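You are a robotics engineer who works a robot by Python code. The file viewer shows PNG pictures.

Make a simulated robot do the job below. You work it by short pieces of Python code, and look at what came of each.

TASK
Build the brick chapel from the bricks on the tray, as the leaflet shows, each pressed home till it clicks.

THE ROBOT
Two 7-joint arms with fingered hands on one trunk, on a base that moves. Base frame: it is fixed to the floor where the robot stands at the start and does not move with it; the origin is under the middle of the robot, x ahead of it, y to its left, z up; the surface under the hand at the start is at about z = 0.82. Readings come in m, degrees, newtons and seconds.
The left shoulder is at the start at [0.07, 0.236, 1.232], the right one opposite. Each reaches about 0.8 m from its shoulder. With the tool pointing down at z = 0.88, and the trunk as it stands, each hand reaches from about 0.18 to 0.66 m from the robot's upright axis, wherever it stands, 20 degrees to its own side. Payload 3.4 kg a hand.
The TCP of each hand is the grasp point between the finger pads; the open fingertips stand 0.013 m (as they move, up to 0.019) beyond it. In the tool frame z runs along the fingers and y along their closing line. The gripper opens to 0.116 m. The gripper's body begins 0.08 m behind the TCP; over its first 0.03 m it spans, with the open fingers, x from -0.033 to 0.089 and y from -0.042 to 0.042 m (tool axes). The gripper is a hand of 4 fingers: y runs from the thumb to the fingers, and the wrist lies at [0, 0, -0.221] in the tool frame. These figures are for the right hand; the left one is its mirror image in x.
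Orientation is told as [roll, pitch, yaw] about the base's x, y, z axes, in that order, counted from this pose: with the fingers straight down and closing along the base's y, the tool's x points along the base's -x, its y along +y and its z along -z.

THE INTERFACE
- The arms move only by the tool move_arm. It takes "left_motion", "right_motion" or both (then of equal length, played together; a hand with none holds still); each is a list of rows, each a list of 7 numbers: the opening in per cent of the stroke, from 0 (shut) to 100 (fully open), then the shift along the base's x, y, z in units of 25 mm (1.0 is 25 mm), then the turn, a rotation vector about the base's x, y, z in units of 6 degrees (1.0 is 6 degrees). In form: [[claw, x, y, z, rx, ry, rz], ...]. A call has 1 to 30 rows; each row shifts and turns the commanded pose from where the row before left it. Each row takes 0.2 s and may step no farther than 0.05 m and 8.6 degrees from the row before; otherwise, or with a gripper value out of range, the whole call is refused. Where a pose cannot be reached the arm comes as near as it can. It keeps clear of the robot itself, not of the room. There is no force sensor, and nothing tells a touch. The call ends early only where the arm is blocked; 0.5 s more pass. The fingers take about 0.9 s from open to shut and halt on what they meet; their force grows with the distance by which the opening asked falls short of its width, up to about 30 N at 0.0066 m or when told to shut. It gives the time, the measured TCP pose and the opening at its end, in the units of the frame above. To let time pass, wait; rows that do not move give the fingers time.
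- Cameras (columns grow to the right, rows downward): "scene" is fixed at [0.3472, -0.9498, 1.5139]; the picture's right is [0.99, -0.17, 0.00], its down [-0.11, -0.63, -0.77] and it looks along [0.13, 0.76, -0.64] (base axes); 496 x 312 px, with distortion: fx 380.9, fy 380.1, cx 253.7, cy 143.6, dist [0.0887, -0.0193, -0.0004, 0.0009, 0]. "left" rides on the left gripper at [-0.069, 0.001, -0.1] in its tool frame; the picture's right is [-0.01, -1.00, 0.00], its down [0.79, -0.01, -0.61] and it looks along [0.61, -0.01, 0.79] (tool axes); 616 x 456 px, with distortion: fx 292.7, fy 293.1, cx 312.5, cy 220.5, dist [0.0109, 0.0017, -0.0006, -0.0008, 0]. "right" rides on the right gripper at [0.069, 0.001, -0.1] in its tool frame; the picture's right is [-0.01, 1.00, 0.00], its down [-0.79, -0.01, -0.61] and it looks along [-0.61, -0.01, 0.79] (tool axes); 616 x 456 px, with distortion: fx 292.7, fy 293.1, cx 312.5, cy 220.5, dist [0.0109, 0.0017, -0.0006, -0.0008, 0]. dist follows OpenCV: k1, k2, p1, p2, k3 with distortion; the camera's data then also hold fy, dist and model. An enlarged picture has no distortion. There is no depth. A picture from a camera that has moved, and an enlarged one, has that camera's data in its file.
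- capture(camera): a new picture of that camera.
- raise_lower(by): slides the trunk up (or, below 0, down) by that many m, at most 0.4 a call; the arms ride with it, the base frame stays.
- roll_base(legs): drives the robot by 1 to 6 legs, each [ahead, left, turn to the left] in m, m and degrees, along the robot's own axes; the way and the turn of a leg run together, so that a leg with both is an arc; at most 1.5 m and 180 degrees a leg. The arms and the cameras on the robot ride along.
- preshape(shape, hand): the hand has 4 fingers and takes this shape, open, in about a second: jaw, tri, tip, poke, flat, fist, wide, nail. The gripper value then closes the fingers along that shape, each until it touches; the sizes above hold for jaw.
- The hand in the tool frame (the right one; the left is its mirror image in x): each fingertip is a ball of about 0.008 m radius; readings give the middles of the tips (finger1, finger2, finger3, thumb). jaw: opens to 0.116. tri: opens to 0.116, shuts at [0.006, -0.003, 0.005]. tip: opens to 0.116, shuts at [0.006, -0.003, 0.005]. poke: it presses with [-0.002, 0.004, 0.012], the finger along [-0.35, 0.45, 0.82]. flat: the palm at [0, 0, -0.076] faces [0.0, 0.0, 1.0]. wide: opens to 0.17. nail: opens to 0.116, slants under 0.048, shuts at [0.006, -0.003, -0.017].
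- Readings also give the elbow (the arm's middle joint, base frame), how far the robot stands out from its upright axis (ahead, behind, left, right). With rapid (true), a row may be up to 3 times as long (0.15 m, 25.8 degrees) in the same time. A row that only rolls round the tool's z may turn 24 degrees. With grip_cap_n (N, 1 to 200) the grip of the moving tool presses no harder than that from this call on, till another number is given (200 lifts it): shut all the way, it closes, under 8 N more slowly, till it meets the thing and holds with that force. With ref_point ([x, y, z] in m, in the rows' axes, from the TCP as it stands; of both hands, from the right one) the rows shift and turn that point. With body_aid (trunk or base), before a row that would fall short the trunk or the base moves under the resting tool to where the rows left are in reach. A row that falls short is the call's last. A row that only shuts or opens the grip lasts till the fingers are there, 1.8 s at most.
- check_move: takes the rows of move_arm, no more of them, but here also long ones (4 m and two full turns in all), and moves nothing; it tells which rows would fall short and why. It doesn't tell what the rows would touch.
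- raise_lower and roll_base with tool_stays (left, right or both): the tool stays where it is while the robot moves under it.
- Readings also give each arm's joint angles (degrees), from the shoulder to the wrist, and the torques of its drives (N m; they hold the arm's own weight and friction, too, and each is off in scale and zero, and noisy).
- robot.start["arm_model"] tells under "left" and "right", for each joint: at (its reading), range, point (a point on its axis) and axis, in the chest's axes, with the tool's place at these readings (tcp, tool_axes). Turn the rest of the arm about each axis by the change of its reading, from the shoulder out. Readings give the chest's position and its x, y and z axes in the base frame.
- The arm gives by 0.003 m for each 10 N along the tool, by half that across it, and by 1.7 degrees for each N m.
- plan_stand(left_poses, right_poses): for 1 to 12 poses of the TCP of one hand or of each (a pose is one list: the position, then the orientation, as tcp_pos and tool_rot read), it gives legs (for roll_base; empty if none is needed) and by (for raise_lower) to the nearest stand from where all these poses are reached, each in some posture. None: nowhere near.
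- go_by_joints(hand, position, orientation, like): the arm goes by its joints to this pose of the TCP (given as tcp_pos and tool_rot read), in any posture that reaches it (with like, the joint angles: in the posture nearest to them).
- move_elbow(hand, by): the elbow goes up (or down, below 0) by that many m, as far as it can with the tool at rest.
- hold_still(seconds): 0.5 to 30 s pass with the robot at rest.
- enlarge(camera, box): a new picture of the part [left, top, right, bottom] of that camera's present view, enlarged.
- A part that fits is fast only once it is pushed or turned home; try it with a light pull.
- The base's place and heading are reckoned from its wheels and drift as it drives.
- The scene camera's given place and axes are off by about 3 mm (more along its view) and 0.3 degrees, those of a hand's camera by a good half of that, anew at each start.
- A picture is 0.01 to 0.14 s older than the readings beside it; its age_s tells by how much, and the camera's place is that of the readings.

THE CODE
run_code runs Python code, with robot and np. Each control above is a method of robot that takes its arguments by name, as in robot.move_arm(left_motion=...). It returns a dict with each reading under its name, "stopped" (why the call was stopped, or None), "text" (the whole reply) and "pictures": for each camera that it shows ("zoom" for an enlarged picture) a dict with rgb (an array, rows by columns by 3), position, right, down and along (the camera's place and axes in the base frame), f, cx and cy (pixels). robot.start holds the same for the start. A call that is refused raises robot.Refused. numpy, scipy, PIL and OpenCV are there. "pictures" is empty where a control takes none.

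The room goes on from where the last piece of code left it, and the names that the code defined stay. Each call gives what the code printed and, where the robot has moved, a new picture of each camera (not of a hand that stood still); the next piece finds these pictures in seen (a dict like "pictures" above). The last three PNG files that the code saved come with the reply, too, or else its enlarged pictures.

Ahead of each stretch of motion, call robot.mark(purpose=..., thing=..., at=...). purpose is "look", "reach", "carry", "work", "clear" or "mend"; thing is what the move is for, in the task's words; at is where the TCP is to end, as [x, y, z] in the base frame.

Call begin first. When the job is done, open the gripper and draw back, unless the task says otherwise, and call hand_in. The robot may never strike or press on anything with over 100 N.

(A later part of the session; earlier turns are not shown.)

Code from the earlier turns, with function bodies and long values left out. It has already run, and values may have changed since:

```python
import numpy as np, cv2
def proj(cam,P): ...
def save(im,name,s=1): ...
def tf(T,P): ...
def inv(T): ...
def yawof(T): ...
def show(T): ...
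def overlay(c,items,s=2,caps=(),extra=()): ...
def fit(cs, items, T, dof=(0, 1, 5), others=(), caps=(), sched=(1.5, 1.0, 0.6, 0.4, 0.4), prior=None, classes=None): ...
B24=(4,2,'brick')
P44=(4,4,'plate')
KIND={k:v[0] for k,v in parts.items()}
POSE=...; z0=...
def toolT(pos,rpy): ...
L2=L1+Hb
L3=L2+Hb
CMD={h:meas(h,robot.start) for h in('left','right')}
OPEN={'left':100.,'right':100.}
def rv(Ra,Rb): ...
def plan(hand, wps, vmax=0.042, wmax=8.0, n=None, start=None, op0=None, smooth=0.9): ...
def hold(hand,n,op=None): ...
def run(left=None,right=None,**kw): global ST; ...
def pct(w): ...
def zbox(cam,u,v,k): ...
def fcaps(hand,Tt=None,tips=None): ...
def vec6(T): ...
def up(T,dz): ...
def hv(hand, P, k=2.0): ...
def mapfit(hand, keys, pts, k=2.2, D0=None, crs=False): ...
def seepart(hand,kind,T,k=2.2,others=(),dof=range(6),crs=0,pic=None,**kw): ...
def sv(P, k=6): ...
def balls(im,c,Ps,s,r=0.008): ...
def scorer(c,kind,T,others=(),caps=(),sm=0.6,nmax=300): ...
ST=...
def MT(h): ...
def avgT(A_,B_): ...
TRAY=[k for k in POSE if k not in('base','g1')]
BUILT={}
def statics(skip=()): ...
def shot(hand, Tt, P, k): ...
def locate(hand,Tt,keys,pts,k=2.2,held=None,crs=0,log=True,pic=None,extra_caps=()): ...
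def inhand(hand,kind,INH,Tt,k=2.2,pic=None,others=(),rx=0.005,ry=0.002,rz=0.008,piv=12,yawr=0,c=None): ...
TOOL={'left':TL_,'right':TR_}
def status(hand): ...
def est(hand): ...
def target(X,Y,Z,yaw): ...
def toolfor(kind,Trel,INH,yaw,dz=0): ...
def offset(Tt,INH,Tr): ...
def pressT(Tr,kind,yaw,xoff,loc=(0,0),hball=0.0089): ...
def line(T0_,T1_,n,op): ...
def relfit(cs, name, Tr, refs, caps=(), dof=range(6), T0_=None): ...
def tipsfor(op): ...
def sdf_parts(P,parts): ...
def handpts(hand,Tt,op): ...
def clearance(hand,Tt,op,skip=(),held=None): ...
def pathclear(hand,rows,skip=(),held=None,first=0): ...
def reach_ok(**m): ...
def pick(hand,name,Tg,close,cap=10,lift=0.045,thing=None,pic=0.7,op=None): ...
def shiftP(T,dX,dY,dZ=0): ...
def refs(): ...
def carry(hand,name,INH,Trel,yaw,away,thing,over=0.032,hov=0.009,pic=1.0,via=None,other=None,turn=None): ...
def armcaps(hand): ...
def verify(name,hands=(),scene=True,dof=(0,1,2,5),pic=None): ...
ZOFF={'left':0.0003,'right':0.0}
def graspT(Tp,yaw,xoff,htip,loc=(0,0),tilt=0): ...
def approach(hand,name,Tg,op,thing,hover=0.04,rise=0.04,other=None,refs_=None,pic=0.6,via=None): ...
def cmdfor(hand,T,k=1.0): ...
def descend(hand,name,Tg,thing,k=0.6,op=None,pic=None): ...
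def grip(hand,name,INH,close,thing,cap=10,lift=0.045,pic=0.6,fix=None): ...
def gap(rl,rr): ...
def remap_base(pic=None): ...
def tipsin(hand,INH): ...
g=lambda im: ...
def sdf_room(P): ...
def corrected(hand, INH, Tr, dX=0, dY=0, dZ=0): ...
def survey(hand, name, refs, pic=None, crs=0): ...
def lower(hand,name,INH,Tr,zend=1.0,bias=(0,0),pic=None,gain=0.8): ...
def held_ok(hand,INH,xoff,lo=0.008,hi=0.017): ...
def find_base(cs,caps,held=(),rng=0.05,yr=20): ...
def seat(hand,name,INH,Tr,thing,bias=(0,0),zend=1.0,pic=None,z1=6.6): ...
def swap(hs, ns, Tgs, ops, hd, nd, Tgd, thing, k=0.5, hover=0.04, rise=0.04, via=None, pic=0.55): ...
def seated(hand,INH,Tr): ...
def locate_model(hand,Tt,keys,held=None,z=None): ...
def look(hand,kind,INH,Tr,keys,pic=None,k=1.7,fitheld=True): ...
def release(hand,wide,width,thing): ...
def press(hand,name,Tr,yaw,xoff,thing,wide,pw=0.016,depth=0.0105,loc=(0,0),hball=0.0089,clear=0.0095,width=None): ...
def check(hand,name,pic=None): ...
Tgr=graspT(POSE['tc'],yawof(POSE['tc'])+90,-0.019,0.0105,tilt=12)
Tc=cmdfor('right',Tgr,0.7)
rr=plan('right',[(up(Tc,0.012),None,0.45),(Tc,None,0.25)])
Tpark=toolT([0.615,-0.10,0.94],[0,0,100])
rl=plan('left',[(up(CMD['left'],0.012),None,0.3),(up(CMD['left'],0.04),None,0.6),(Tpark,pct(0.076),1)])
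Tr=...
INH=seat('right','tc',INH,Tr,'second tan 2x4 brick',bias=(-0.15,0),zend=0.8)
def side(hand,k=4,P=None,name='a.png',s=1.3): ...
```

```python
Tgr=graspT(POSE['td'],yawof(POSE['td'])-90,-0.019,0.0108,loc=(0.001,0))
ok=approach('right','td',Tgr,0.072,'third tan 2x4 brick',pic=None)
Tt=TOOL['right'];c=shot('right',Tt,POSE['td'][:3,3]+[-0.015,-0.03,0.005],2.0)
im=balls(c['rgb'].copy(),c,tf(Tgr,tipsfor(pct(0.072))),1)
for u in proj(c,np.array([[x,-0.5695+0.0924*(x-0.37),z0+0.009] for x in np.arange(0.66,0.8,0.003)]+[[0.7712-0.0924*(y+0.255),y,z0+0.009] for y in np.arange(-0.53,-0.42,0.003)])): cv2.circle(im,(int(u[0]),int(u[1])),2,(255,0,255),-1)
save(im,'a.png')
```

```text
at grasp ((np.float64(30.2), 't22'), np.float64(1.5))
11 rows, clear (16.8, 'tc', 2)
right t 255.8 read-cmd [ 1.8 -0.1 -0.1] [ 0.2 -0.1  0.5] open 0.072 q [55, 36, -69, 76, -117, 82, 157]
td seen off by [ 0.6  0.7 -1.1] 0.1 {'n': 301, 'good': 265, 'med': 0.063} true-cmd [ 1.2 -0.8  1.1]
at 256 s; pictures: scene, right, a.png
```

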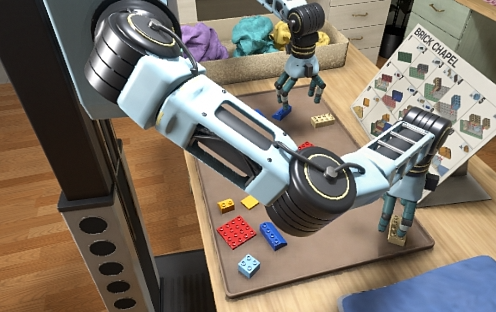

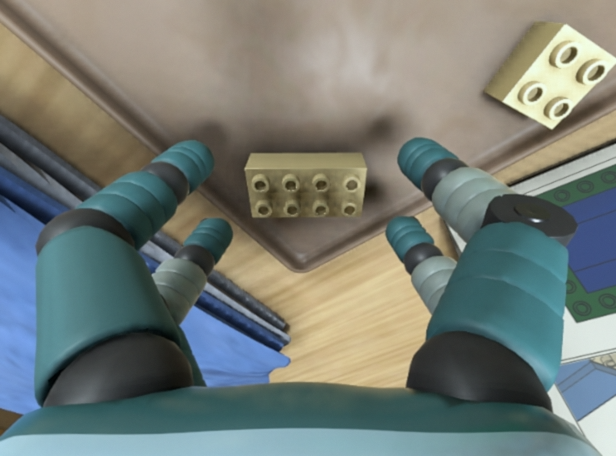

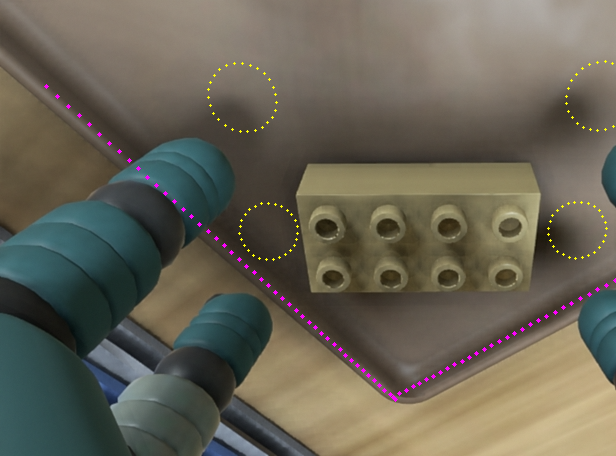

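```python
INH,e=descend('right','td',Tgr,'third tan 2x4 brick',k=0.8);tipsin('right',INH)
q=tf(inv(INH),[-0.019,0,0.005])
if abs(q[1])<0.003 and 0.0085<q[2]<0.0125:
    INH=grip('right','td',INH,0.044,'third tan 2x4 brick',lift=0.06,pic=None);tipsin('right',INH)
    if held_ok('right',INH,-0.019):
        INH,Tr=carry('right','td',INH,target(-48,0,L2,90),21.3,(-3.5,0),'third tan 2x4 brick',over=0.036,pic=0.6)
```

```text
right t 257.3 read-cmd [ 1.4 -0.2 -0. ] [ 0.2 -0.2  0.5] open 0.072 q [52, 34, -70, 70, -118, 77, 155]
in tool [-19.49 -1.10 15.49]mm rpy[-179.84 -0.39 90.51] {'n': 291, 'good': 258, 'med': 0.074}
tool is off the grasp by [-0.4  0.3 -0.3] true-cmd [ 0.5 -0.4  0.5]
tips in brick frame [[43.8, 38.8, 11.0], [45.3, 0.5, 10.8], [-41.8, -0.7, 10.3], [-43.0, 37.8, 9.7]]
right t 258.7 read-cmd [1.6 0.1 0.1] [ 0.2 -0.2  0.5] open 0.0465 q [52, 34, -70, 70, -118, 77, 155]
[[0.0191, 0.0222, 0.0034], [-0.0193, 0.0367, 0.0047], [-0.0191, -0.0361, 0.0053], [0.0185, -0.0271, 0.0043]]
right t 260.2 read-cmd [-0.3 -1.1 -0.7] [ 0.2 -0.2  0.5] open 0.0465 q [57, 38, -70, 79, -115, 83, 158]
[[0.0191, 0.0222, 0.0034], [-0.0193, 0.0367, 0.0047], [-0.0191, -0.0361, 0.0053], [0.0185, -0.0271, 0.0043]]
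in tool [-19.58 0.42 15.03]mm rpy[-178.96 -0.22 90.58] {'n': 226, 'good': 215, 'med': 0.064}
tips in brick frame [[21.3, 39.1, 11.0], [36.2, 0.8, 10.5], [-36.6, 0.3, 9.6], [-27.9, 38.0, 9.9]]
12 rows, clear (4.0, 'tc', 11)
right t 263.1 read-cmd [-1.3  0.1 -0.6] [-0.  -0.2  0.6] open 0.0464 q [50, 34, -85, 112, -128, 85, 146]
in tool [-19.68 0.46 15.01]mm rpy[-179.25 -0.35 90.66] {'n': 227, 'good': 215, 'med': 0.072}
{'n': 1137, 'good': 965, 'med': 0.107} true-cmd [-0.5 -0.7 -0.5] [-0.1 -0.2  0.4] OFFSET [-4.07 -0.31 8.59]mm rpy[-0.30 -0.45 0.30]
at 263 s; pictures: scene, right, a.png
```

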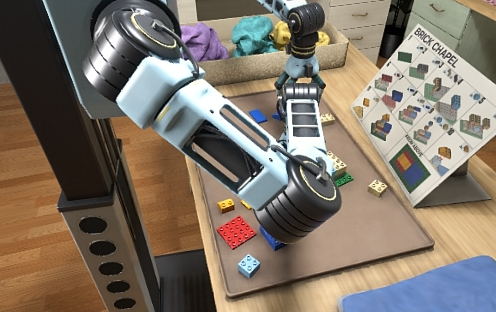

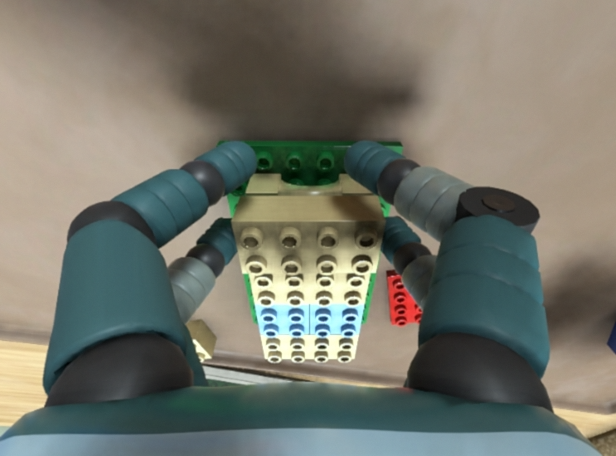

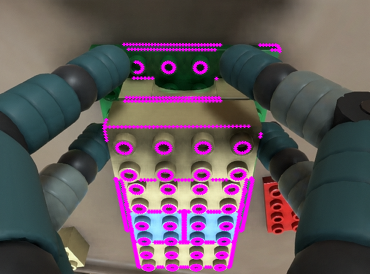

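```python
INH=seat('right','td',INH,Tr,'third tan 2x4 brick',bias=(-0.15,0),zend=0.8)
if seated('right',INH,Tr):
    press('right','td',Tr,21.3,-0.019,'third tan 2x4 brick',0.076,width=0.0635)
    check('right','td')
c=side('left',4.2,s=1.1)
```

```text
right t 263.8 read-cmd [-0.7 -0.3 -0.1] [-0.1  0.   0.4] open 0.0464 q [50, 33, -84, 110, -127, 85, 145]
in tool [-19.56 0.47 15.00]mm rpy[-179.22 -0.29 90.58] {'n': 226, 'good': 210, 'med': 0.067}
{'n': 1138, 'good': 957, 'med': 0.103} true-cmd [ 0.3 -0.1  0.3] [-0.1  0.1  0.2] OFFSET [0.54 0.19 7.32]mm rpy[0.04 0.19 -0.12]
right t 264.7 read-cmd [ 0.6 -0.3  1.6] [0.  0.1 0.3] open 0.0464 q [50, 33, -84, 110, -128, 85, 145]
in tool [-19.54 0.25 14.34]mm rpy[-178.99 -0.34 90.51] {'n': 228, 'good': 219, 'med': 0.067}
{'n': 1114, 'good': 966, 'med': 0.091} true-cmd [ 1.1 -0.6  2.8] [ 0.  -0.1  0.2] OFFSET [0.56 -0.96 3.98]mm rpy[0.01 0.15 -0.07]
at 265 s; pictures: scene, right, a.png
```

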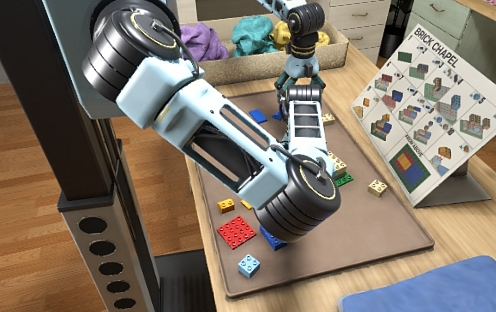

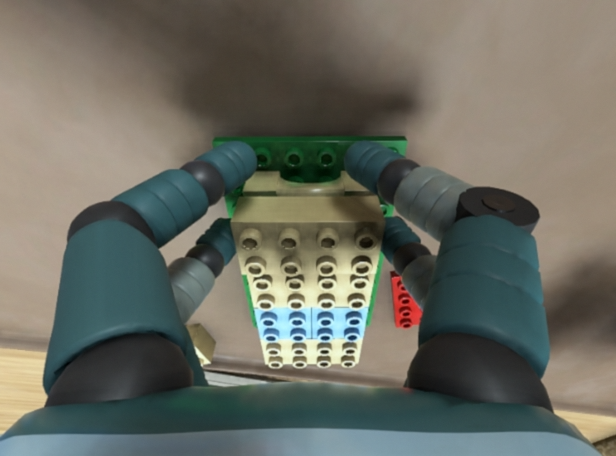

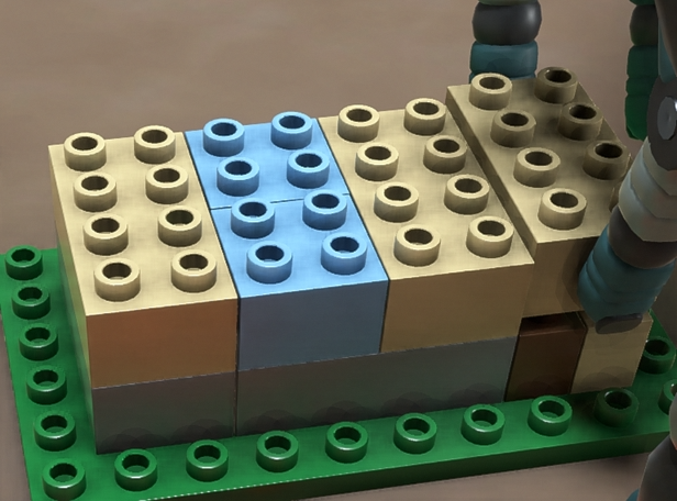

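```python
def nudge(hand,name,INH,Tr,thing,gain=1.25,dz=0.4):
    v=vec6(offset(TOOL[hand],INH,Tr))*1000
    robot.mark(purpose='mend',thing=thing,at=((POSE['base']@Tr)@inv(INH))[:3,3].tolist())
    run(**{hand:line(CMD[hand],shiftP(CMD[hand],-v[0]*gain,-v[1]*gain,dz),2,OPEN[hand])})
    return look(hand,KIND[name],INH,Tr,refs())[0]
INH=nudge('right','td',INH,Tr,'third tan 2x4 brick')
print(seated('right',INH,Tr))
c=side('left',6,P=[-0.04,0.02,0.03],s=0.9)
```

```text
right t 265.2 read-cmd [ 1.6 -0.9  0.9] [ 0.1 -0.1  0.3] open 0.0464 q [50, 33, -84, 110, -128, 85, 145]
in tool [-19.46 0.02 14.07]mm rpy[-178.76 -0.37 90.55] {'n': 229, 'good': 221, 'med': 0.075}
{'n': 1115, 'good': 977, 'med': 0.09} true-cmd [ 2.2 -1.2  2. ] [ 0.1 -0.2  0.1] OFFSET [0.53 -0.97 3.96]mm rpy[0.01 0.22 -0.13]
False
at 265 s; pictures: scene, a.png
```

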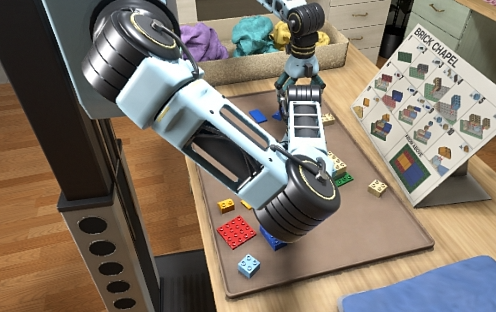

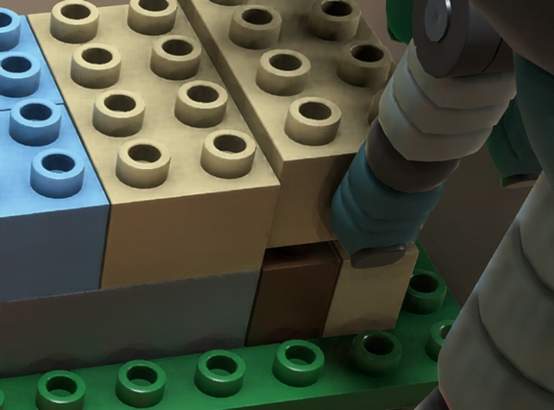

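```python
run(right=line(CMD['right'],up(CMD['right'],0.004),1,OPEN['right']))
INH,Tt=look('right',B24,INH,Tr,refs())
if np.abs(vec6(offset(Tt,INH,Tr))[:2]).max()<0.0016:
    INH=lower('right','td',INH,Tr,zend=0.8,bias=(-0.15,0.1),gain=1.0)
print(seated('right',INH,Tr))
c=side('left',6,P=[-0.04,0.02,0.03],s=0.7)
```

```text
right t 265.9 read-cmd [-0.5 -1.2 -0.2] [0.  0.1 0.3] open 0.0464 q [50, 33, -84, 110, -128, 85, 145]
in tool [-19.63 -0.02 14.71]mm rpy[-179.08 -0.28 90.52] {'n': 230, 'good': 224, 'med': 0.066}
{'n': 1100, 'good': 943, 'med': 0.09} true-cmd [0.8 0.  0.3] [-0.1  0.1  0.1] OFFSET [-0.18 0.62 5.52]mm rpy[-0.01 0.27 -0.15]
right t 266.9 read-cmd [ 0.2 -0.6  2.1] [ 0.1 -0.2  0.4] open 0.0464 q [51, 33, -86, 110, -127, 84, 146]
in tool [-19.63 -0.19 14.18]mm rpy[-179.07 -0.39 90.46] {'n': 231, 'good': 221, 'med': 0.073}
{'n': 1105, 'good': 945, 'med': 0.095} true-cmd [1.  0.2 2.2] [ 0.1 -0.2  0.2] OFFSET [0.11 0.04 3.29]mm rpy[-0.00 -0.04 -0.02]
True
at 267 s; pictures: scene, a.png
```

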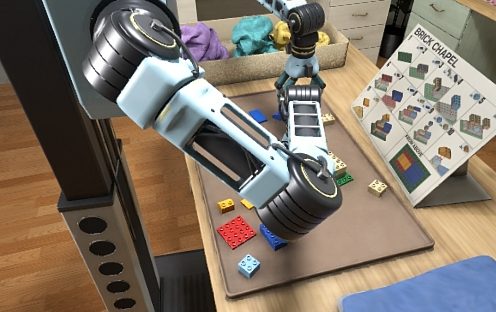

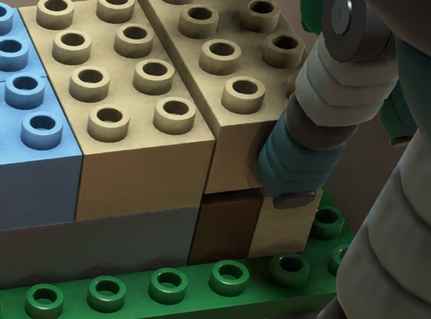

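```python
press('right','td',Tr,21.3,-0.019,'third tan 2x4 brick',0.076,width=0.0635)
check('right','td')
c=side('left',4.2,s=1.0)
```

```text
right t 267.9 read-cmd [-0.1  0.  -0.6] [0.1 0.1 0.4] open 0.0756 q [51, 33, -86, 109, -127, 84, 146]
tips [45.  45.7 45.9 46.1]
right t 271.7 read-cmd [-1.1  1.7  9.7] [ 0.7 -0.6  0.9] open 0.0174 q [52, 33, -84, 110, -126, 86, 145]
[[0.0192, 0.0148, 0.0053], [-0.0191, 0.0148, 0.0042], [-0.0192, -0.0151, 0.0032], [0.0191, -0.0152, 0.0041]]
td height off home (good, mm, n) (63, 0.48, 76) ref {'n': 902, 'good': 768, 'med': 0.099} true-cmd [ 1.5 -0.8  9.6]
at 272 s; pictures: scene, right, a.png
```

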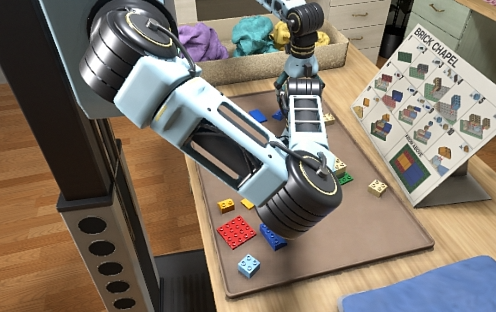

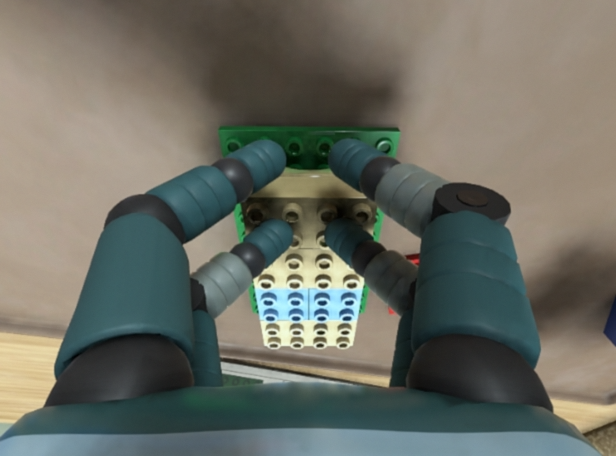

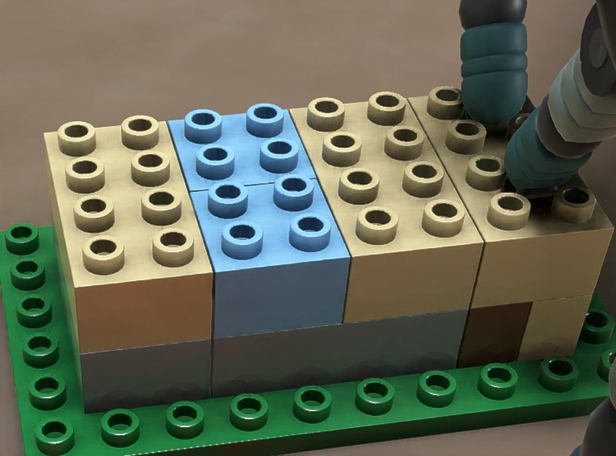

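```python
Tgl=graspT(POSE['r1'],yawof(POSE['r1'])+90,0,0.0085)
Tgr=graspT(POSE['r2'],yawof(POSE['r2']),0,0.0085)
print(clearance('left',Tgl,pct(0.075),['r1']),clearance('right',Tgr,pct(0.074),['r2']))
rr=plan('right',[(up(CMD['right'],0.012),None,0.3),(up(CMD['right'],0.035),None,0.6),(up(Tgr,0.06),pct(0.074),1),(up(Tgr,0.035),None,0.6)])
rl=plan('left',[(up(Tgl,0.05),None,0.5),(up(Tgl,0.025),None,0.4)],n=len(rr))
print(len(rl),len(rr),pathclear('left',rl),pathclear('right',rr,first=3),gap(rl,rr))
if reach_ok(left=rl,right=rr):
    robot.mark(purpose='reach',thing='red 4x4 plate',at=Tgl[:3,3].tolist())
    run(left=rl,right=rr)
    survey('left','r1',[]);survey('right','r2',[])
    remap_base(pic=1.2)
```

```text
((np.float64(10.2), 'base'), np.float64(0.5)) ((np.float64(1.5), 'o2'), np.float64(0.5))
10 10 (21.3, 'r1', 9) (18.8, 'td', 3) 0.096
right hand would fall short: row 8 (row 8: joint 4 at its end (1 is at the shoulder); short by 0.015 m and 0.0 degrees; another posture of the arm reaches the last pose; with body_aid the robot looks for a place from which the rows are in reach)
left fingertips at the last pose, as now bent (base frame): [[0.577, -0.208, 0.86], [0.599, -0.24, 0.86], [0.675, -0.189, 0.86], [0.654, -0.157, 0.86]]
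right fingertips at the last pose, as now bent (base frame): [[0.374, -0.426, 0.869], [0.408, -0.409, 0.87], [0.422, -0.436, 0.871], [0.389, -0.454, 0.87]]
at 272 s; pictures: scene
```

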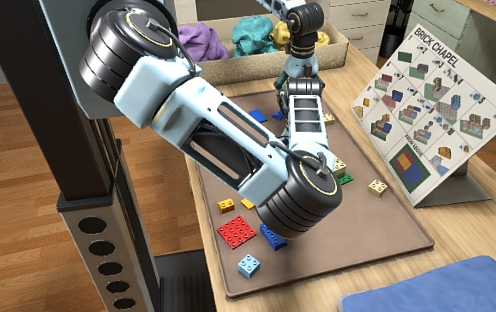

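```python
rr=plan('right',[(up(CMD['right'],0.012),None,0.3),(up(CMD['right'],0.032),None,0.6),(up(Tgr,0.040),pct(0.074),0.9),(up(Tgr,0.028),None,0.5)])
rl=np.vstack([hold('left',2),plan('left',[(up(Tgl,0.05),None,0.6),(up(Tgl,0.025),None,0.4)])])
print(len(rl),len(rr),pathclear('left',rl),pathclear('right',rr,first=3),gap(rl,rr))
if reach_ok(left=rl,right=rr):
    robot.mark(purpose='reach',thing='red 4x4 plate',at=Tgl[:3,3].tolist())
    run(left=rl,right=rr)
    survey('left','r1',[]);survey('right','r2',[])
    remap_base(pic=1.2)
```

```text
11 10 (21.3, 'r1', 10) (14.5, 'o2', 9) 0.129
left t 274.4 read-cmd [ 1.7 -0.9  0.2] [ 0.2 -0.1  0.1] open 0.0766 q [63, 25, -93, 91, -116, 77, 104]
right t 274.4 read-cmd [-0.2 -2.8 -0.6] [0.1 0.2 0.4] open 0.0732 q [39, 63, -97, 142, -146, 79, 148]
r1 seen off by [ 1.7  0.  -0.6] 0.1 {'n': 454, 'good': 441, 'med': 0.065} true-cmd [-0.1 -0.9  0.8]
r2 seen off by [-1.3  0.4  0.9] 0.2 {'n': 454, 'good': 412, 'med': 0.064} true-cmd [ 1.1 -3.2 -1.5]
plate moved [-1.32 -0.15 0.00]mm rpy[0.00 0.00 0.24] {'n': 2064, 'good': 1497, 'med': 0.118}
at 274 s; pictures: scene, right, left, a.png
```

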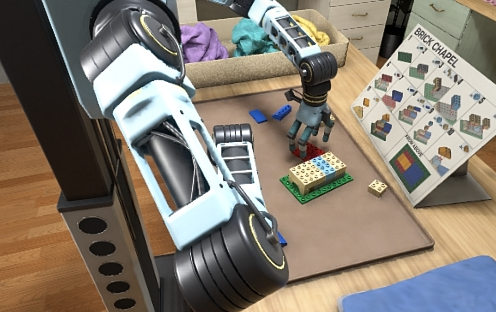

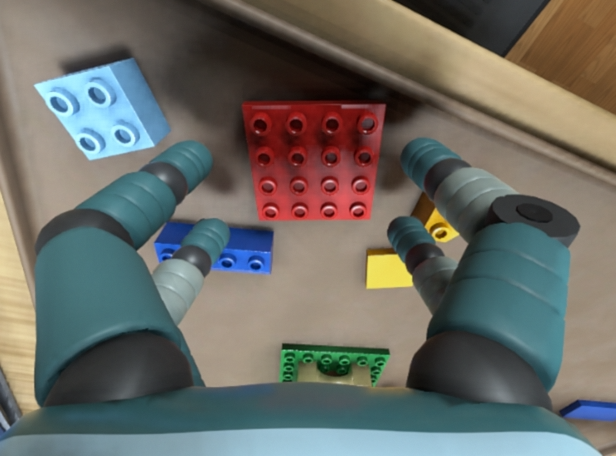

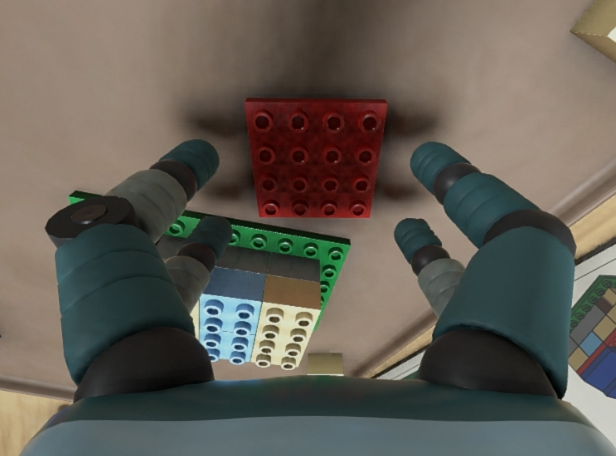

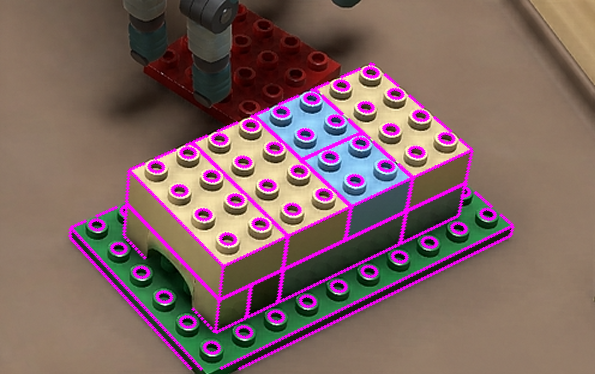

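```python
Tgl=graspT(POSE['r1'],yawof(POSE['r1'])+90,0,0.0078)
INH,e=descend('left','r1',Tgl,'red 4x4 plate',k=0.7);tipsin('left',INH)
run(left=hold('left',1,pct(0.050)),grip_cap_n=6)
INH,info=inhand('left',P44,INH,est('left'));tipsin('left',INH)
robot.mark(purpose='carry',thing='red 4x4 plate',at=tf(POSE['base'],[0.032,0,L3+0.013]).tolist())
run(left=plan('left',[(up(CMD['left'],0.014),None,0.17)]))
INH,info=inhand('left',P44,INH,est('left'),pic=0.8,rz=0.014,piv=4);tipsin('left',INH)
```

```text
left t 275.6 read-cmd [-1.8 -0.5 -0.3] [ 0.2 -0.1  0.1] open 0.0766 q [61, 24, -94, 88, -117, 74, 103]
in tool [1.04 -1.46 13.17]mm rpy[179.96 -0.25 -89.99] {'n': 448, 'good': 443, 'med': 0.059}
tool is off the grasp by [-1.8  0.   0.4] true-cmd [-1.9 -0.6  0.9]
tips in brick frame [[-48.1, 20.2, 8.0], [-47.3, -17.9, 7.7], [45.0, -17.6, 9.0], [44.1, 19.6, 8.3]]
left t 276.6 read-cmd [-1.7 -0.5  1.1] [ 0.1 -0.2  0.2] open 0.0563 q [61, 23, -94, 88, -117, 74, 103]
in tool [1.42 0.70 13.92]mm rpy[179.87 -0.17 -91.00] {'n': 397, 'good': 390, 'med': 0.055}
tips in brick frame [[-37.1, 21.1, 9.1], [-36.5, -17.1, 8.9], [35.9, -18.2, 8.2], [36.1, 20.2, 9.7]]
left t 278.0 read-cmd [-2.3 -1.2  1.8] [ 0.1 -0.2  0.2] open 0.0494 q [62, 24, -94, 90, -117, 75, 104]
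in tool [1.87 0.50 27.31]mm rpy[-179.99 -0.27 -90.13] {'n': 393, 'good': 374, 'med': 0.068}
tips in brick frame [[-32.8, 21.1, 22.4], [-33.5, -16.6, 22.4], [31.8, -17.5, 24.2], [33.5, 20.8, 22.9]]
at 278 s; pictures: scene, left, a.png
```

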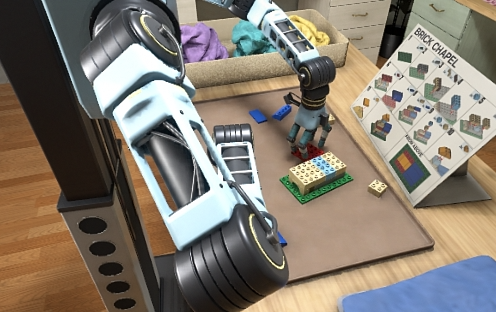

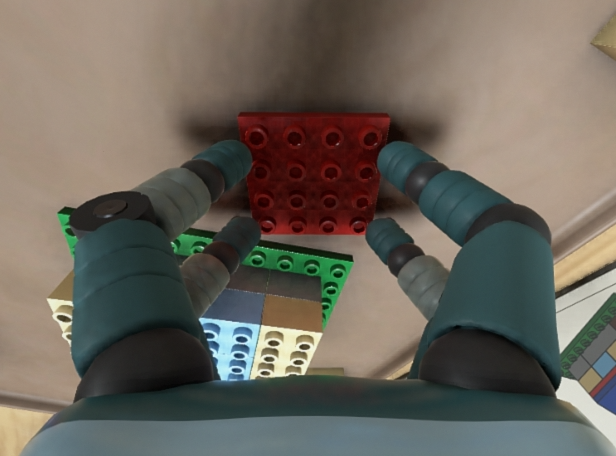

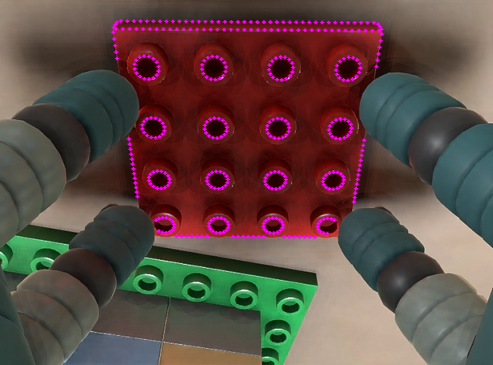

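```python
POSE['r1']=POSE['r1']
robot.mark(purpose='mend',thing='red 4x4 plate',at=Tgl[:3,3].tolist())
ST=robot.preshape(shape='nail',hand='left');OPEN['left']=100.;print(ST['left_fingertips'])
run(left=hold('left',1,pct(0.070)));print(ST['left_fingertips'])
survey('left','r1',[])
Tt=TOOL['left'];z=sv(Tt[:3,3]);f=shot('left',Tt,tf(Tt,[-0.019,0.04,-0.005]),3.5)
tips=tf(Tt,ST['left_fingertips'])
save(np.hstack([balls(cv2.resize(z['rgb'],None,fx=2,fy=2,interpolation=cv2.INTER_CUBIC),z,tips,2)[:600],balls(cv2.resize(f['rgb'],None,fx=1.32,fy=1.32),f,tips,1.32)[:600]]),'a.png')
```

```text
[[-0.0199, 0.0638, 0.0051], [0.019, 0.0643, 0.005], [0.0196, -0.0618, 0.0057], [-0.0188, -0.0658, 0.0053]]
left t 280.3 read-cmd [-2.4 -1.1  1.7] [ 0.2 -0.1  0.2] open 0.0699 q [62, 24, -94, 90, -117, 75, 104]
[[-0.019, 0.0419, 0.0019], [0.019, 0.0422, 0.0032], [0.0192, -0.0429, 0.0025], [-0.019, -0.043, 0.0028]]
r1 seen off by [-1.5 -2.4  0.6] 0.3 {'n': 451, 'good': 445, 'med': 0.067} true-cmd [-0.9  1.3  1.1]
at 280 s; pictures: scene, left, a.png
```

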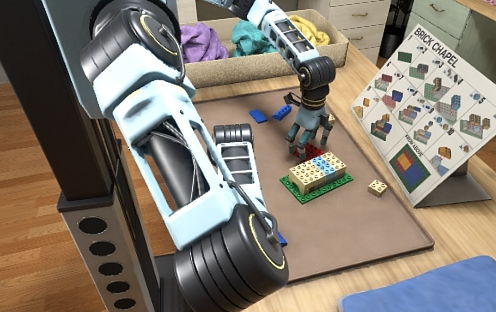

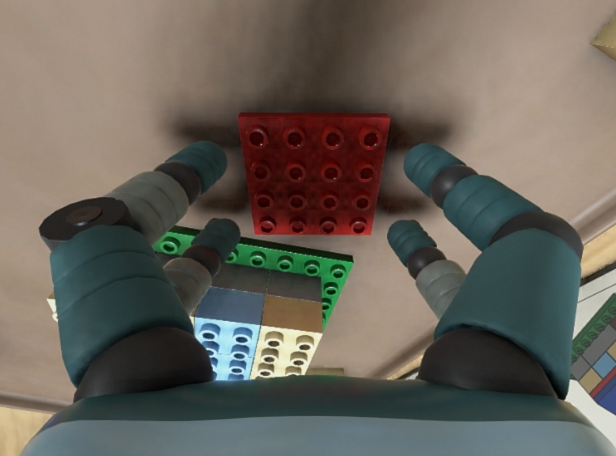

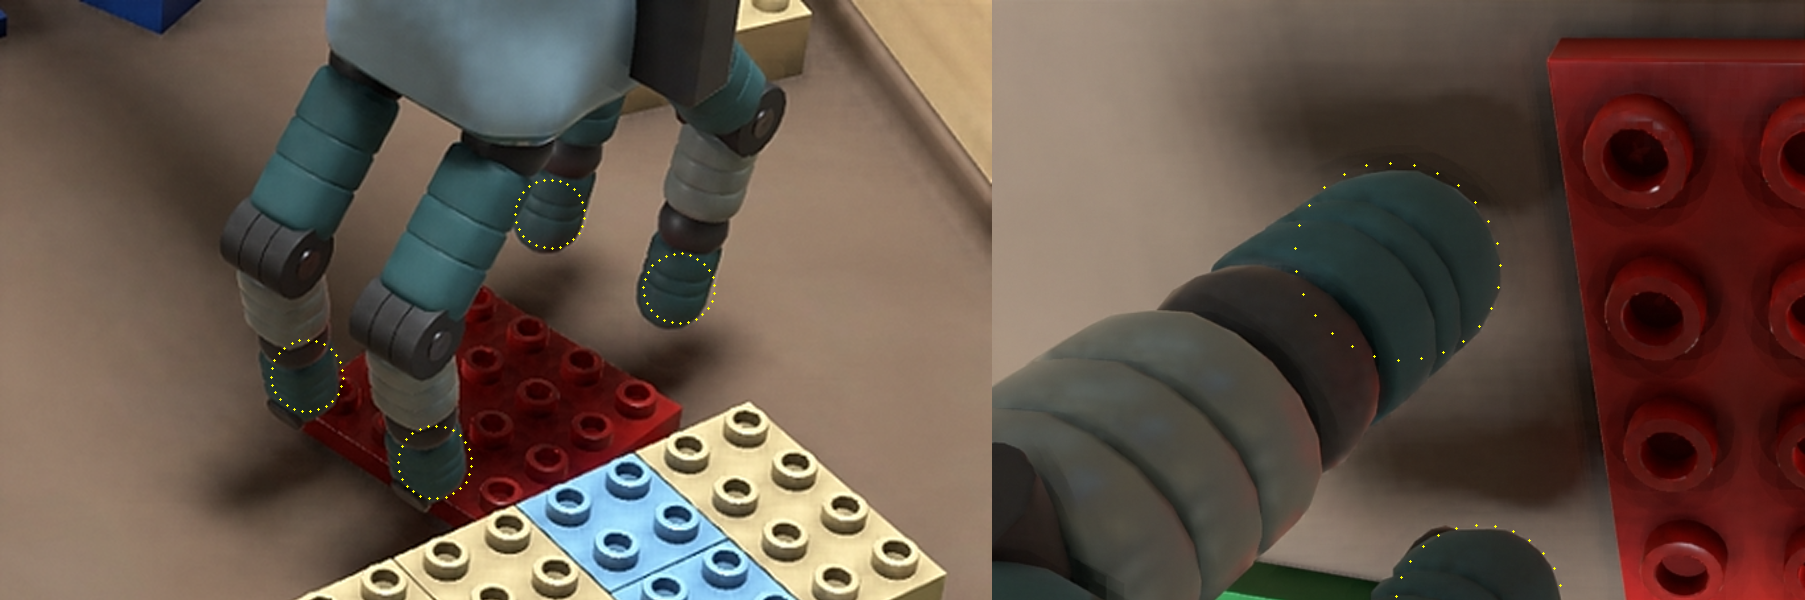

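```python
ST=robot.preshape(shape='jaw',hand='left');OPEN['left']=100.
Tgl=graspT(POSE['r1'],yawof(POSE['r1'])+90,0,0.0078)
Tc=cmdfor('left',Tgl,0.8)
robot.mark(purpose='mend',thing='red 4x4 plate',at=Tgl[:3,3].tolist())
run(left=np.vstack([line(CMD['left'],up(Tc,0.012),1,pct(0.072)),hold('left',1,pct(0.072)),line(up(Tc,0.012),up(Tc,-0.0045),4,pct(0.072))]))
INH,info=inhand('left',P44,inv(Tgl)@POSE['r1'],est('left'));tipsin('left',INH);print(ST['left_fingertips'])
run(left=hold('left',1,pct(0.058)),grip_cap_n=4)
INH,info=inhand('left',P44,INH,est('left'));tipsin('left',INH)
Tt=POSE['r1']@inv(INH);z=sv(Tt[:3,3]);f=shot('left',Tt,tf(Tt,[-0.019,0.034,0.005]),5)
save(np.hstack([cv2.resize(z['rgb'][80:260,130:370],None,fx=2.6,fy=2.6,interpolation=cv2.INTER_CUBIC)[:456],f['rgb']]),'a.png')
```

```text
left t 283.0 read-cmd [-1.2 -0.   6.2] [-0.2  0.1 -0. ] open 0.0705 q [60, 23, -94, 87, -117, 74, 102]
in tool [-1.14 0.35 12.48]mm rpy[-179.94 0.04 -90.22] {'n': 448, 'good': 443, 'med': 0.059}
tips in brick frame [[-43.1, 18.3, 7.6], [-42.6, -19.7, 6.5], [43.6, -20.0, 6.6], [43.7, 17.5, 7.2]]
[[-0.0193, 0.0435, 0.0049], [0.0187, 0.0429, 0.006], [0.0187, -0.0433, 0.0059], [-0.0188, -0.0433, 0.0052]]
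left t 283.9 read-cmd [-1.7 -0.4  6.1] [-0.1  0.1 -0.1] open 0.0655 q [60, 23, -94, 87, -117, 74, 102]
in tool [-1.26 -0.23 12.31]mm rpy[179.98 -0.04 -90.37] {'n': 439, 'good': 437, 'med': 0.058}
tips in brick frame [[-42.1, 18.4, 7.5], [-41.6, -20.1, 7.1], [41.1, -20.3, 6.8], [40.2, 17.3, 8.6]]
at 284 s; pictures: scene, left, a.png
```

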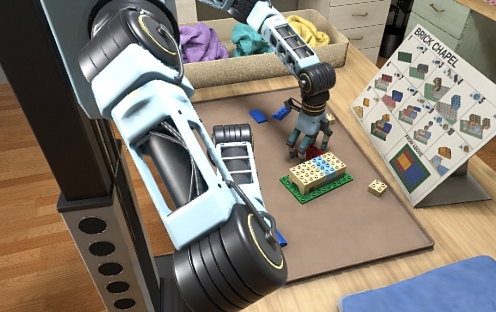

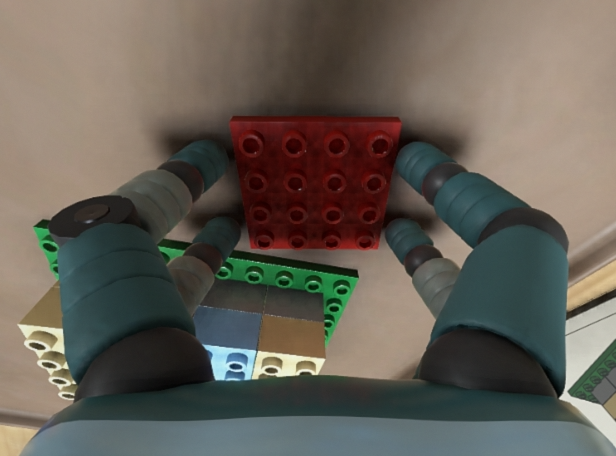

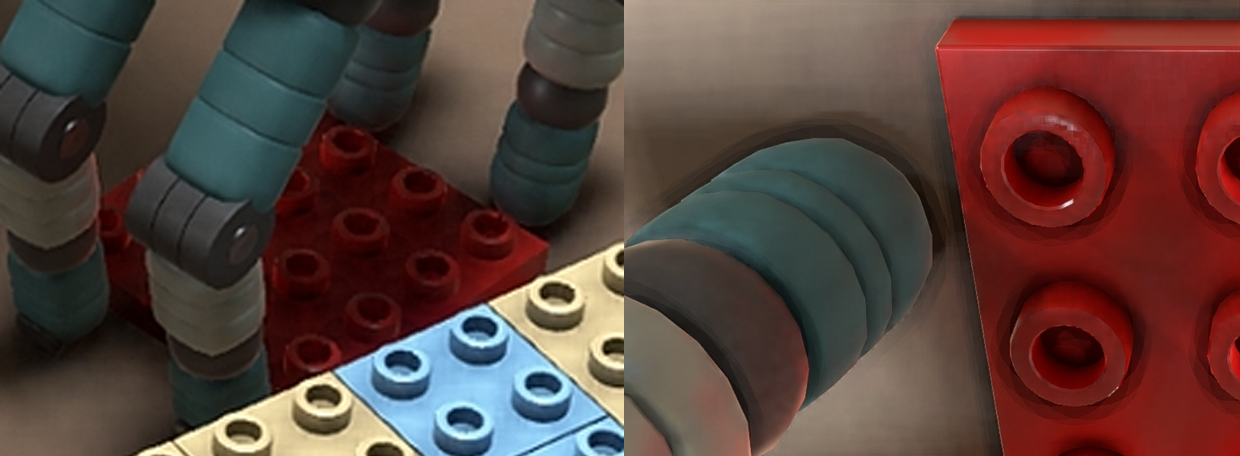

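```python
run(left=np.vstack([hold('left',1,pct(0.0545)),hold('left',1,pct(0.0545))]),grip_cap_n=12)
INH,info=inhand('left',P44,INH,est('left'));tipsin('left',INH)
f=np.abs(np.array(ST['left_fingertips'])[:,1])
if f.mean()<0.0392:
    robot.mark(purpose='carry',thing='red 4x4 plate',at=tf(POSE['base'],[0.032,0,L3+0.013]).tolist())
    run(left=plan('left',[(up(CMD['left'],0.013),None,0.12)]))
    INH,info=inhand('left',P44,INH,est('left'),pic=0.8,rz=0.010,piv=4);tipsin('left',INH)
```

```text
left t 284.7 read-cmd [-1.7 -1.1  5.4] [ 0.2 -0.2  0.1] open 0.0573 q [60, 23, -94, 87, -117, 74, 103]
in tool [-1.41 0.75 12.72]mm rpy[179.98 -0.15 -90.86] {'n': 400, 'good': 399, 'med': 0.058}
tips in brick frame [[-37.0, 17.3, 8.0], [-36.4, -19.7, 8.1], [37.9, -21.3, 7.8], [36.6, 16.7, 8.9]]
left t 286.3 read-cmd [0.  1.  2.2] [ 0.2 -0.1  0.2] open 0.0409 q [61, 24, -94, 89, -117, 75, 103]
in tool [0.19 -0.12 22.21]mm rpy[179.93 -0.19 -88.89] {'n': 300, 'good': 297, 'med': 0.058}
tips in brick frame [[-27.7, 18.5, 18.1], [-27.9, -19.3, 18.0], [27.4, -18.5, 18.3], [27.4, 19.6, 18.7]]
at 286 s; pictures: scene, left, a.png
```

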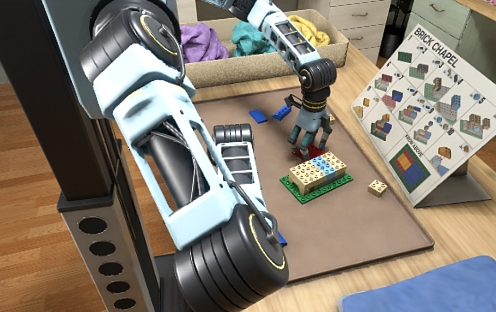

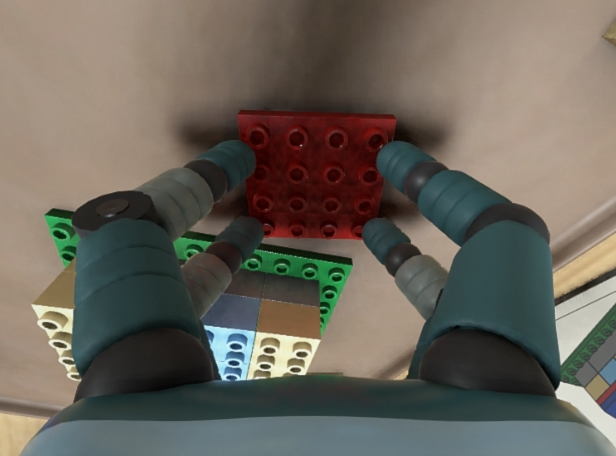

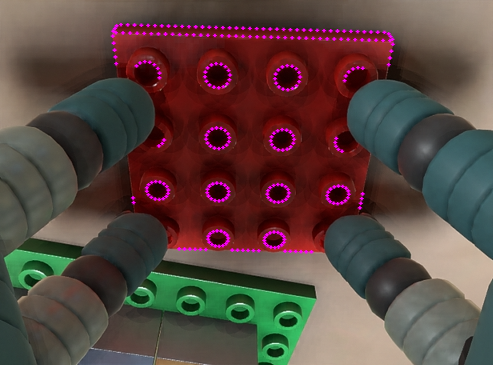

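```python
robot.mark(purpose='mend',thing='red 4x4 plate',at=Tgl[:3,3].tolist())
INHd=inv(graspT(POSE['r1'],yawof(POSE['r1'])+90,0,0.0086))@POSE['r1']
Tn=CMD['left']@INH@inv(INHd);Tn[2,3]+=0.0012
print(show(inv(CMD['left'])@Tn))
run(left=np.vstack([hold('left',1,pct(0.071)),line(CMD['left'],Tn,3,pct(0.071))]))
INH,info=inhand('left',P44,INHd,est('left'));tipsin('left',INH)
run(left=hold('left',1,pct(0.060)),grip_cap_n=2)
INH,info=inhand('left',P44,INH,est('left'));tipsin('left',INH)
```

```text
[0.17 -0.16 7.41]mm rpy[-0.19 0.07 1.11]
left t 288.2 read-cmd [-0.2  0.6 -0.3] [-0.2  0.   0.4] open 0.0714 q [61, 23, -94, 87, -117, 74, 101]
in tool [-0.79 0.12 13.24]mm rpy[-179.88 0.25 -89.75] {'n': 448, 'good': 445, 'med': 0.068}
tips in brick frame [[-43.0, 17.7, 8.4], [-42.3, -19.8, 8.7], [43.1, -20.0, 7.7], [43.2, 17.9, 8.4]]
left t 289.0 read-cmd [-0.4  0.4 -0. ] [-0.1 -0.1  0.3] open 0.0611 q [61, 23, -94, 87, -117, 74, 101]
in tool [-0.81 -0.16 13.44]mm rpy[-179.88 0.24 -89.86] {'n': 410, 'good': 404, 'med': 0.061}
tips in brick frame [[-38.5, 18.1, 9.0], [-38.6, -19.8, 9.0], [38.1, -19.4, 7.9], [38.4, 18.9, 8.2]]
at 289 s; pictures: scene, left, 681_zoom.png, 683_zoom.png
```

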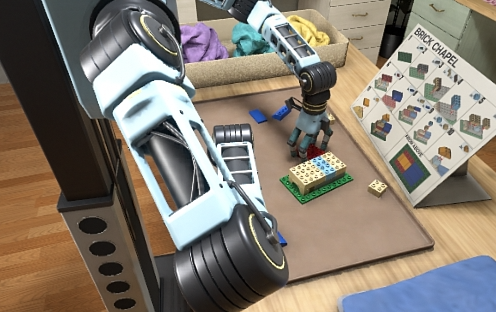

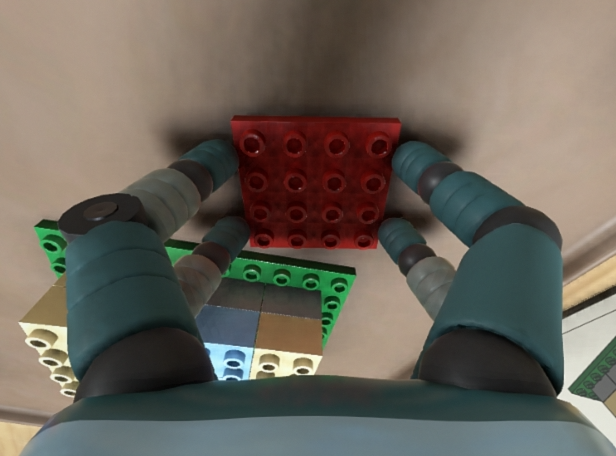

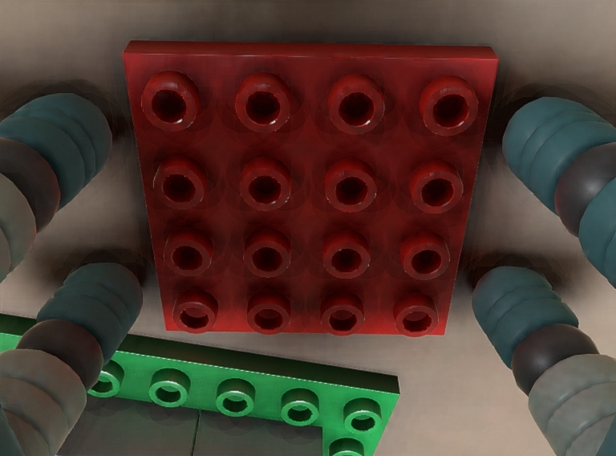

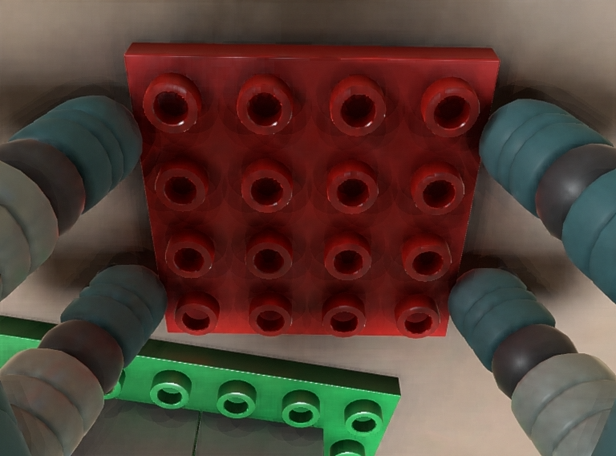

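```python
run(left=line(CMD['left'],up(CMD['left'],-0.008),3,OPEN['left']))
INH,info=inhand('left',P44,INH,est('left'));tipsin('left',INH)
robot.mark(purpose='carry',thing='red 4x4 plate',at=tf(POSE['base'],[0.032,0,L3+0.013]).tolist())
run(left=line(CMD['left'],up(CMD['left'],0.013),5,OPEN['left']))
INH,info=inhand('left',P44,INH,est('left'),pic=0.7,rz=0.008,piv=4);tipsin('left',INH)
```

```text
left t 289.9 read-cmd [ 0.8 -0.1  7.1] [ 0.  -0.3  0.3] open 0.0611 q [60, 23, -94, 86, -117, 74, 101]
in tool [-1.03 -0.72 12.79]mm rpy[-179.91 0.00 -89.85] {'n': 410, 'good': 401, 'med': 0.054}
tips in brick frame [[-38.4, 18.8, 7.5], [-37.7, -19.6, 7.9], [38.7, -20.7, 7.5], [37.8, 18.7, 7.8]]
left t 291.5 read-cmd [-0.8  1.3  0.9] [-0.1 -0.1  0.3] open 0.0598 q [61, 24, -94, 88, -117, 74, 102]
in tool [-0.55 0.73 18.56]mm rpy[-179.87 0.28 -90.24] {'n': 411, 'good': 397, 'med': 0.055}
tips in brick frame [[-37.9, 18.2, 13.7], [-36.3, -18.9, 13.9], [38.5, -19.8, 13.3], [38.3, 18.5, 13.1]]
at 292 s; pictures: scene, left, a.png
```

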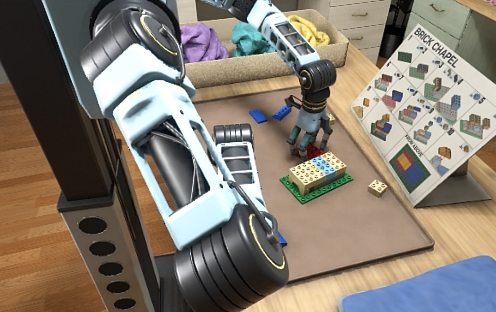

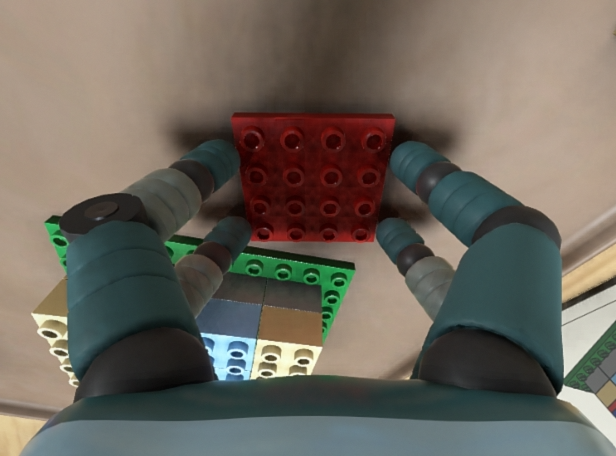

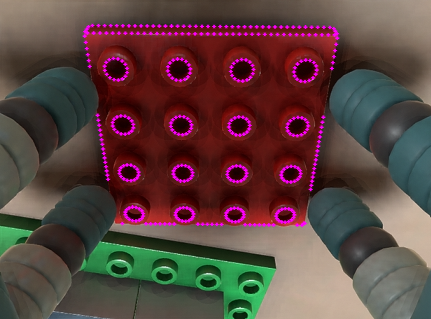

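```python
robot.mark(purpose='mend',thing='red 4x4 plate',at=(POSE['r1'][:3,3]+[-0.012,0.022,0.014]).tolist())
d=-CMD['left'][:3,0]*0.026;d[2]=0
T1=up(CMD['left'],-0.0047);T2=T1.copy();T2[:3,3]+=d
T3=toolT(T2[:3,3]+[0,0,0.022],[0,0,yawof(POSE['r1'])+45])
rows=np.vstack([line(CMD['left'],T1,1,OPEN['left']),line(T1,T2,3,OPEN['left']),hold('left',1,pct(0.072)),line(T2,up(T2,0.015),1,pct(0.072)),line(up(T2,0.015),T3,6,pct(0.072))])
run(left=rows)
POSE['r1'][:3,3]+=d
survey('left','r1',[],crs=0.012)
ST=robot.preshape(shape='nail',hand='left');OPEN['left']=100.
NP=[];ims=[]
for o in(0.064,0.058,0.052,0.046):
    run(left=hold('left',1,pct(o)),grip_cap_n=5);f=np.array(ST['left_fingertips']);NP.append((o,np.abs(f[:,1]).mean(),f[:,2].mean()));print(np.round(NP[-1],4))
    z=sv(TOOL['left'][:3,3]+[0,0,0.01]);ims.append(cv2.resize(z['rgb'][20:260,130:370],None,fx=1.9,fy=1.9,interpolation=cv2.INTER_CUBIC))
save(np.hstack(ims),'a.png')
```

```text
left t 294.7 read-cmd [-0.9  0.5 -0.4] [ 0.1  0.1 -0. ] open 0.0733 q [67, 29, -100, 96, -113, 73, 61]
r1 seen off by [ 3.5 -6.8 -0.2] -0.6 {'n': 492, 'good': 281, 'med': 0.059} true-cmd [-0.9  0.5 -0.4]
left t 297.5 read-cmd [-1.8  0.2  0.9] [0.1 0.1 0.1] open 0.0645 q [67, 29, -100, 97, -113, 73, 61]
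[ 0.064   0.0392 -0.0019]
left t 298.7 read-cmd [-1.8  0.2  0.9] [0.1 0.1 0.1] open 0.0593 q [67, 29, -100, 97, -113, 73, 61]
[ 0.058   0.0341 -0.0065]
left t 300.1 read-cmd [-1.8  0.2  0.9] [0.1 0.1 0.1] open 0.052 q [67, 29, -100, 97, -113, 73, 61]
[ 0.052   0.0321 -0.0108]
left t 301.1 read-cmd [-1.8  0.3  0.9] [0.1 0.1 0.1] open 0.0474 q [67, 29, -100, 97, -113, 73, 61]
[ 0.046   0.0257 -0.0138]
at 301 s; pictures: scene, left, b.png, a.png
```

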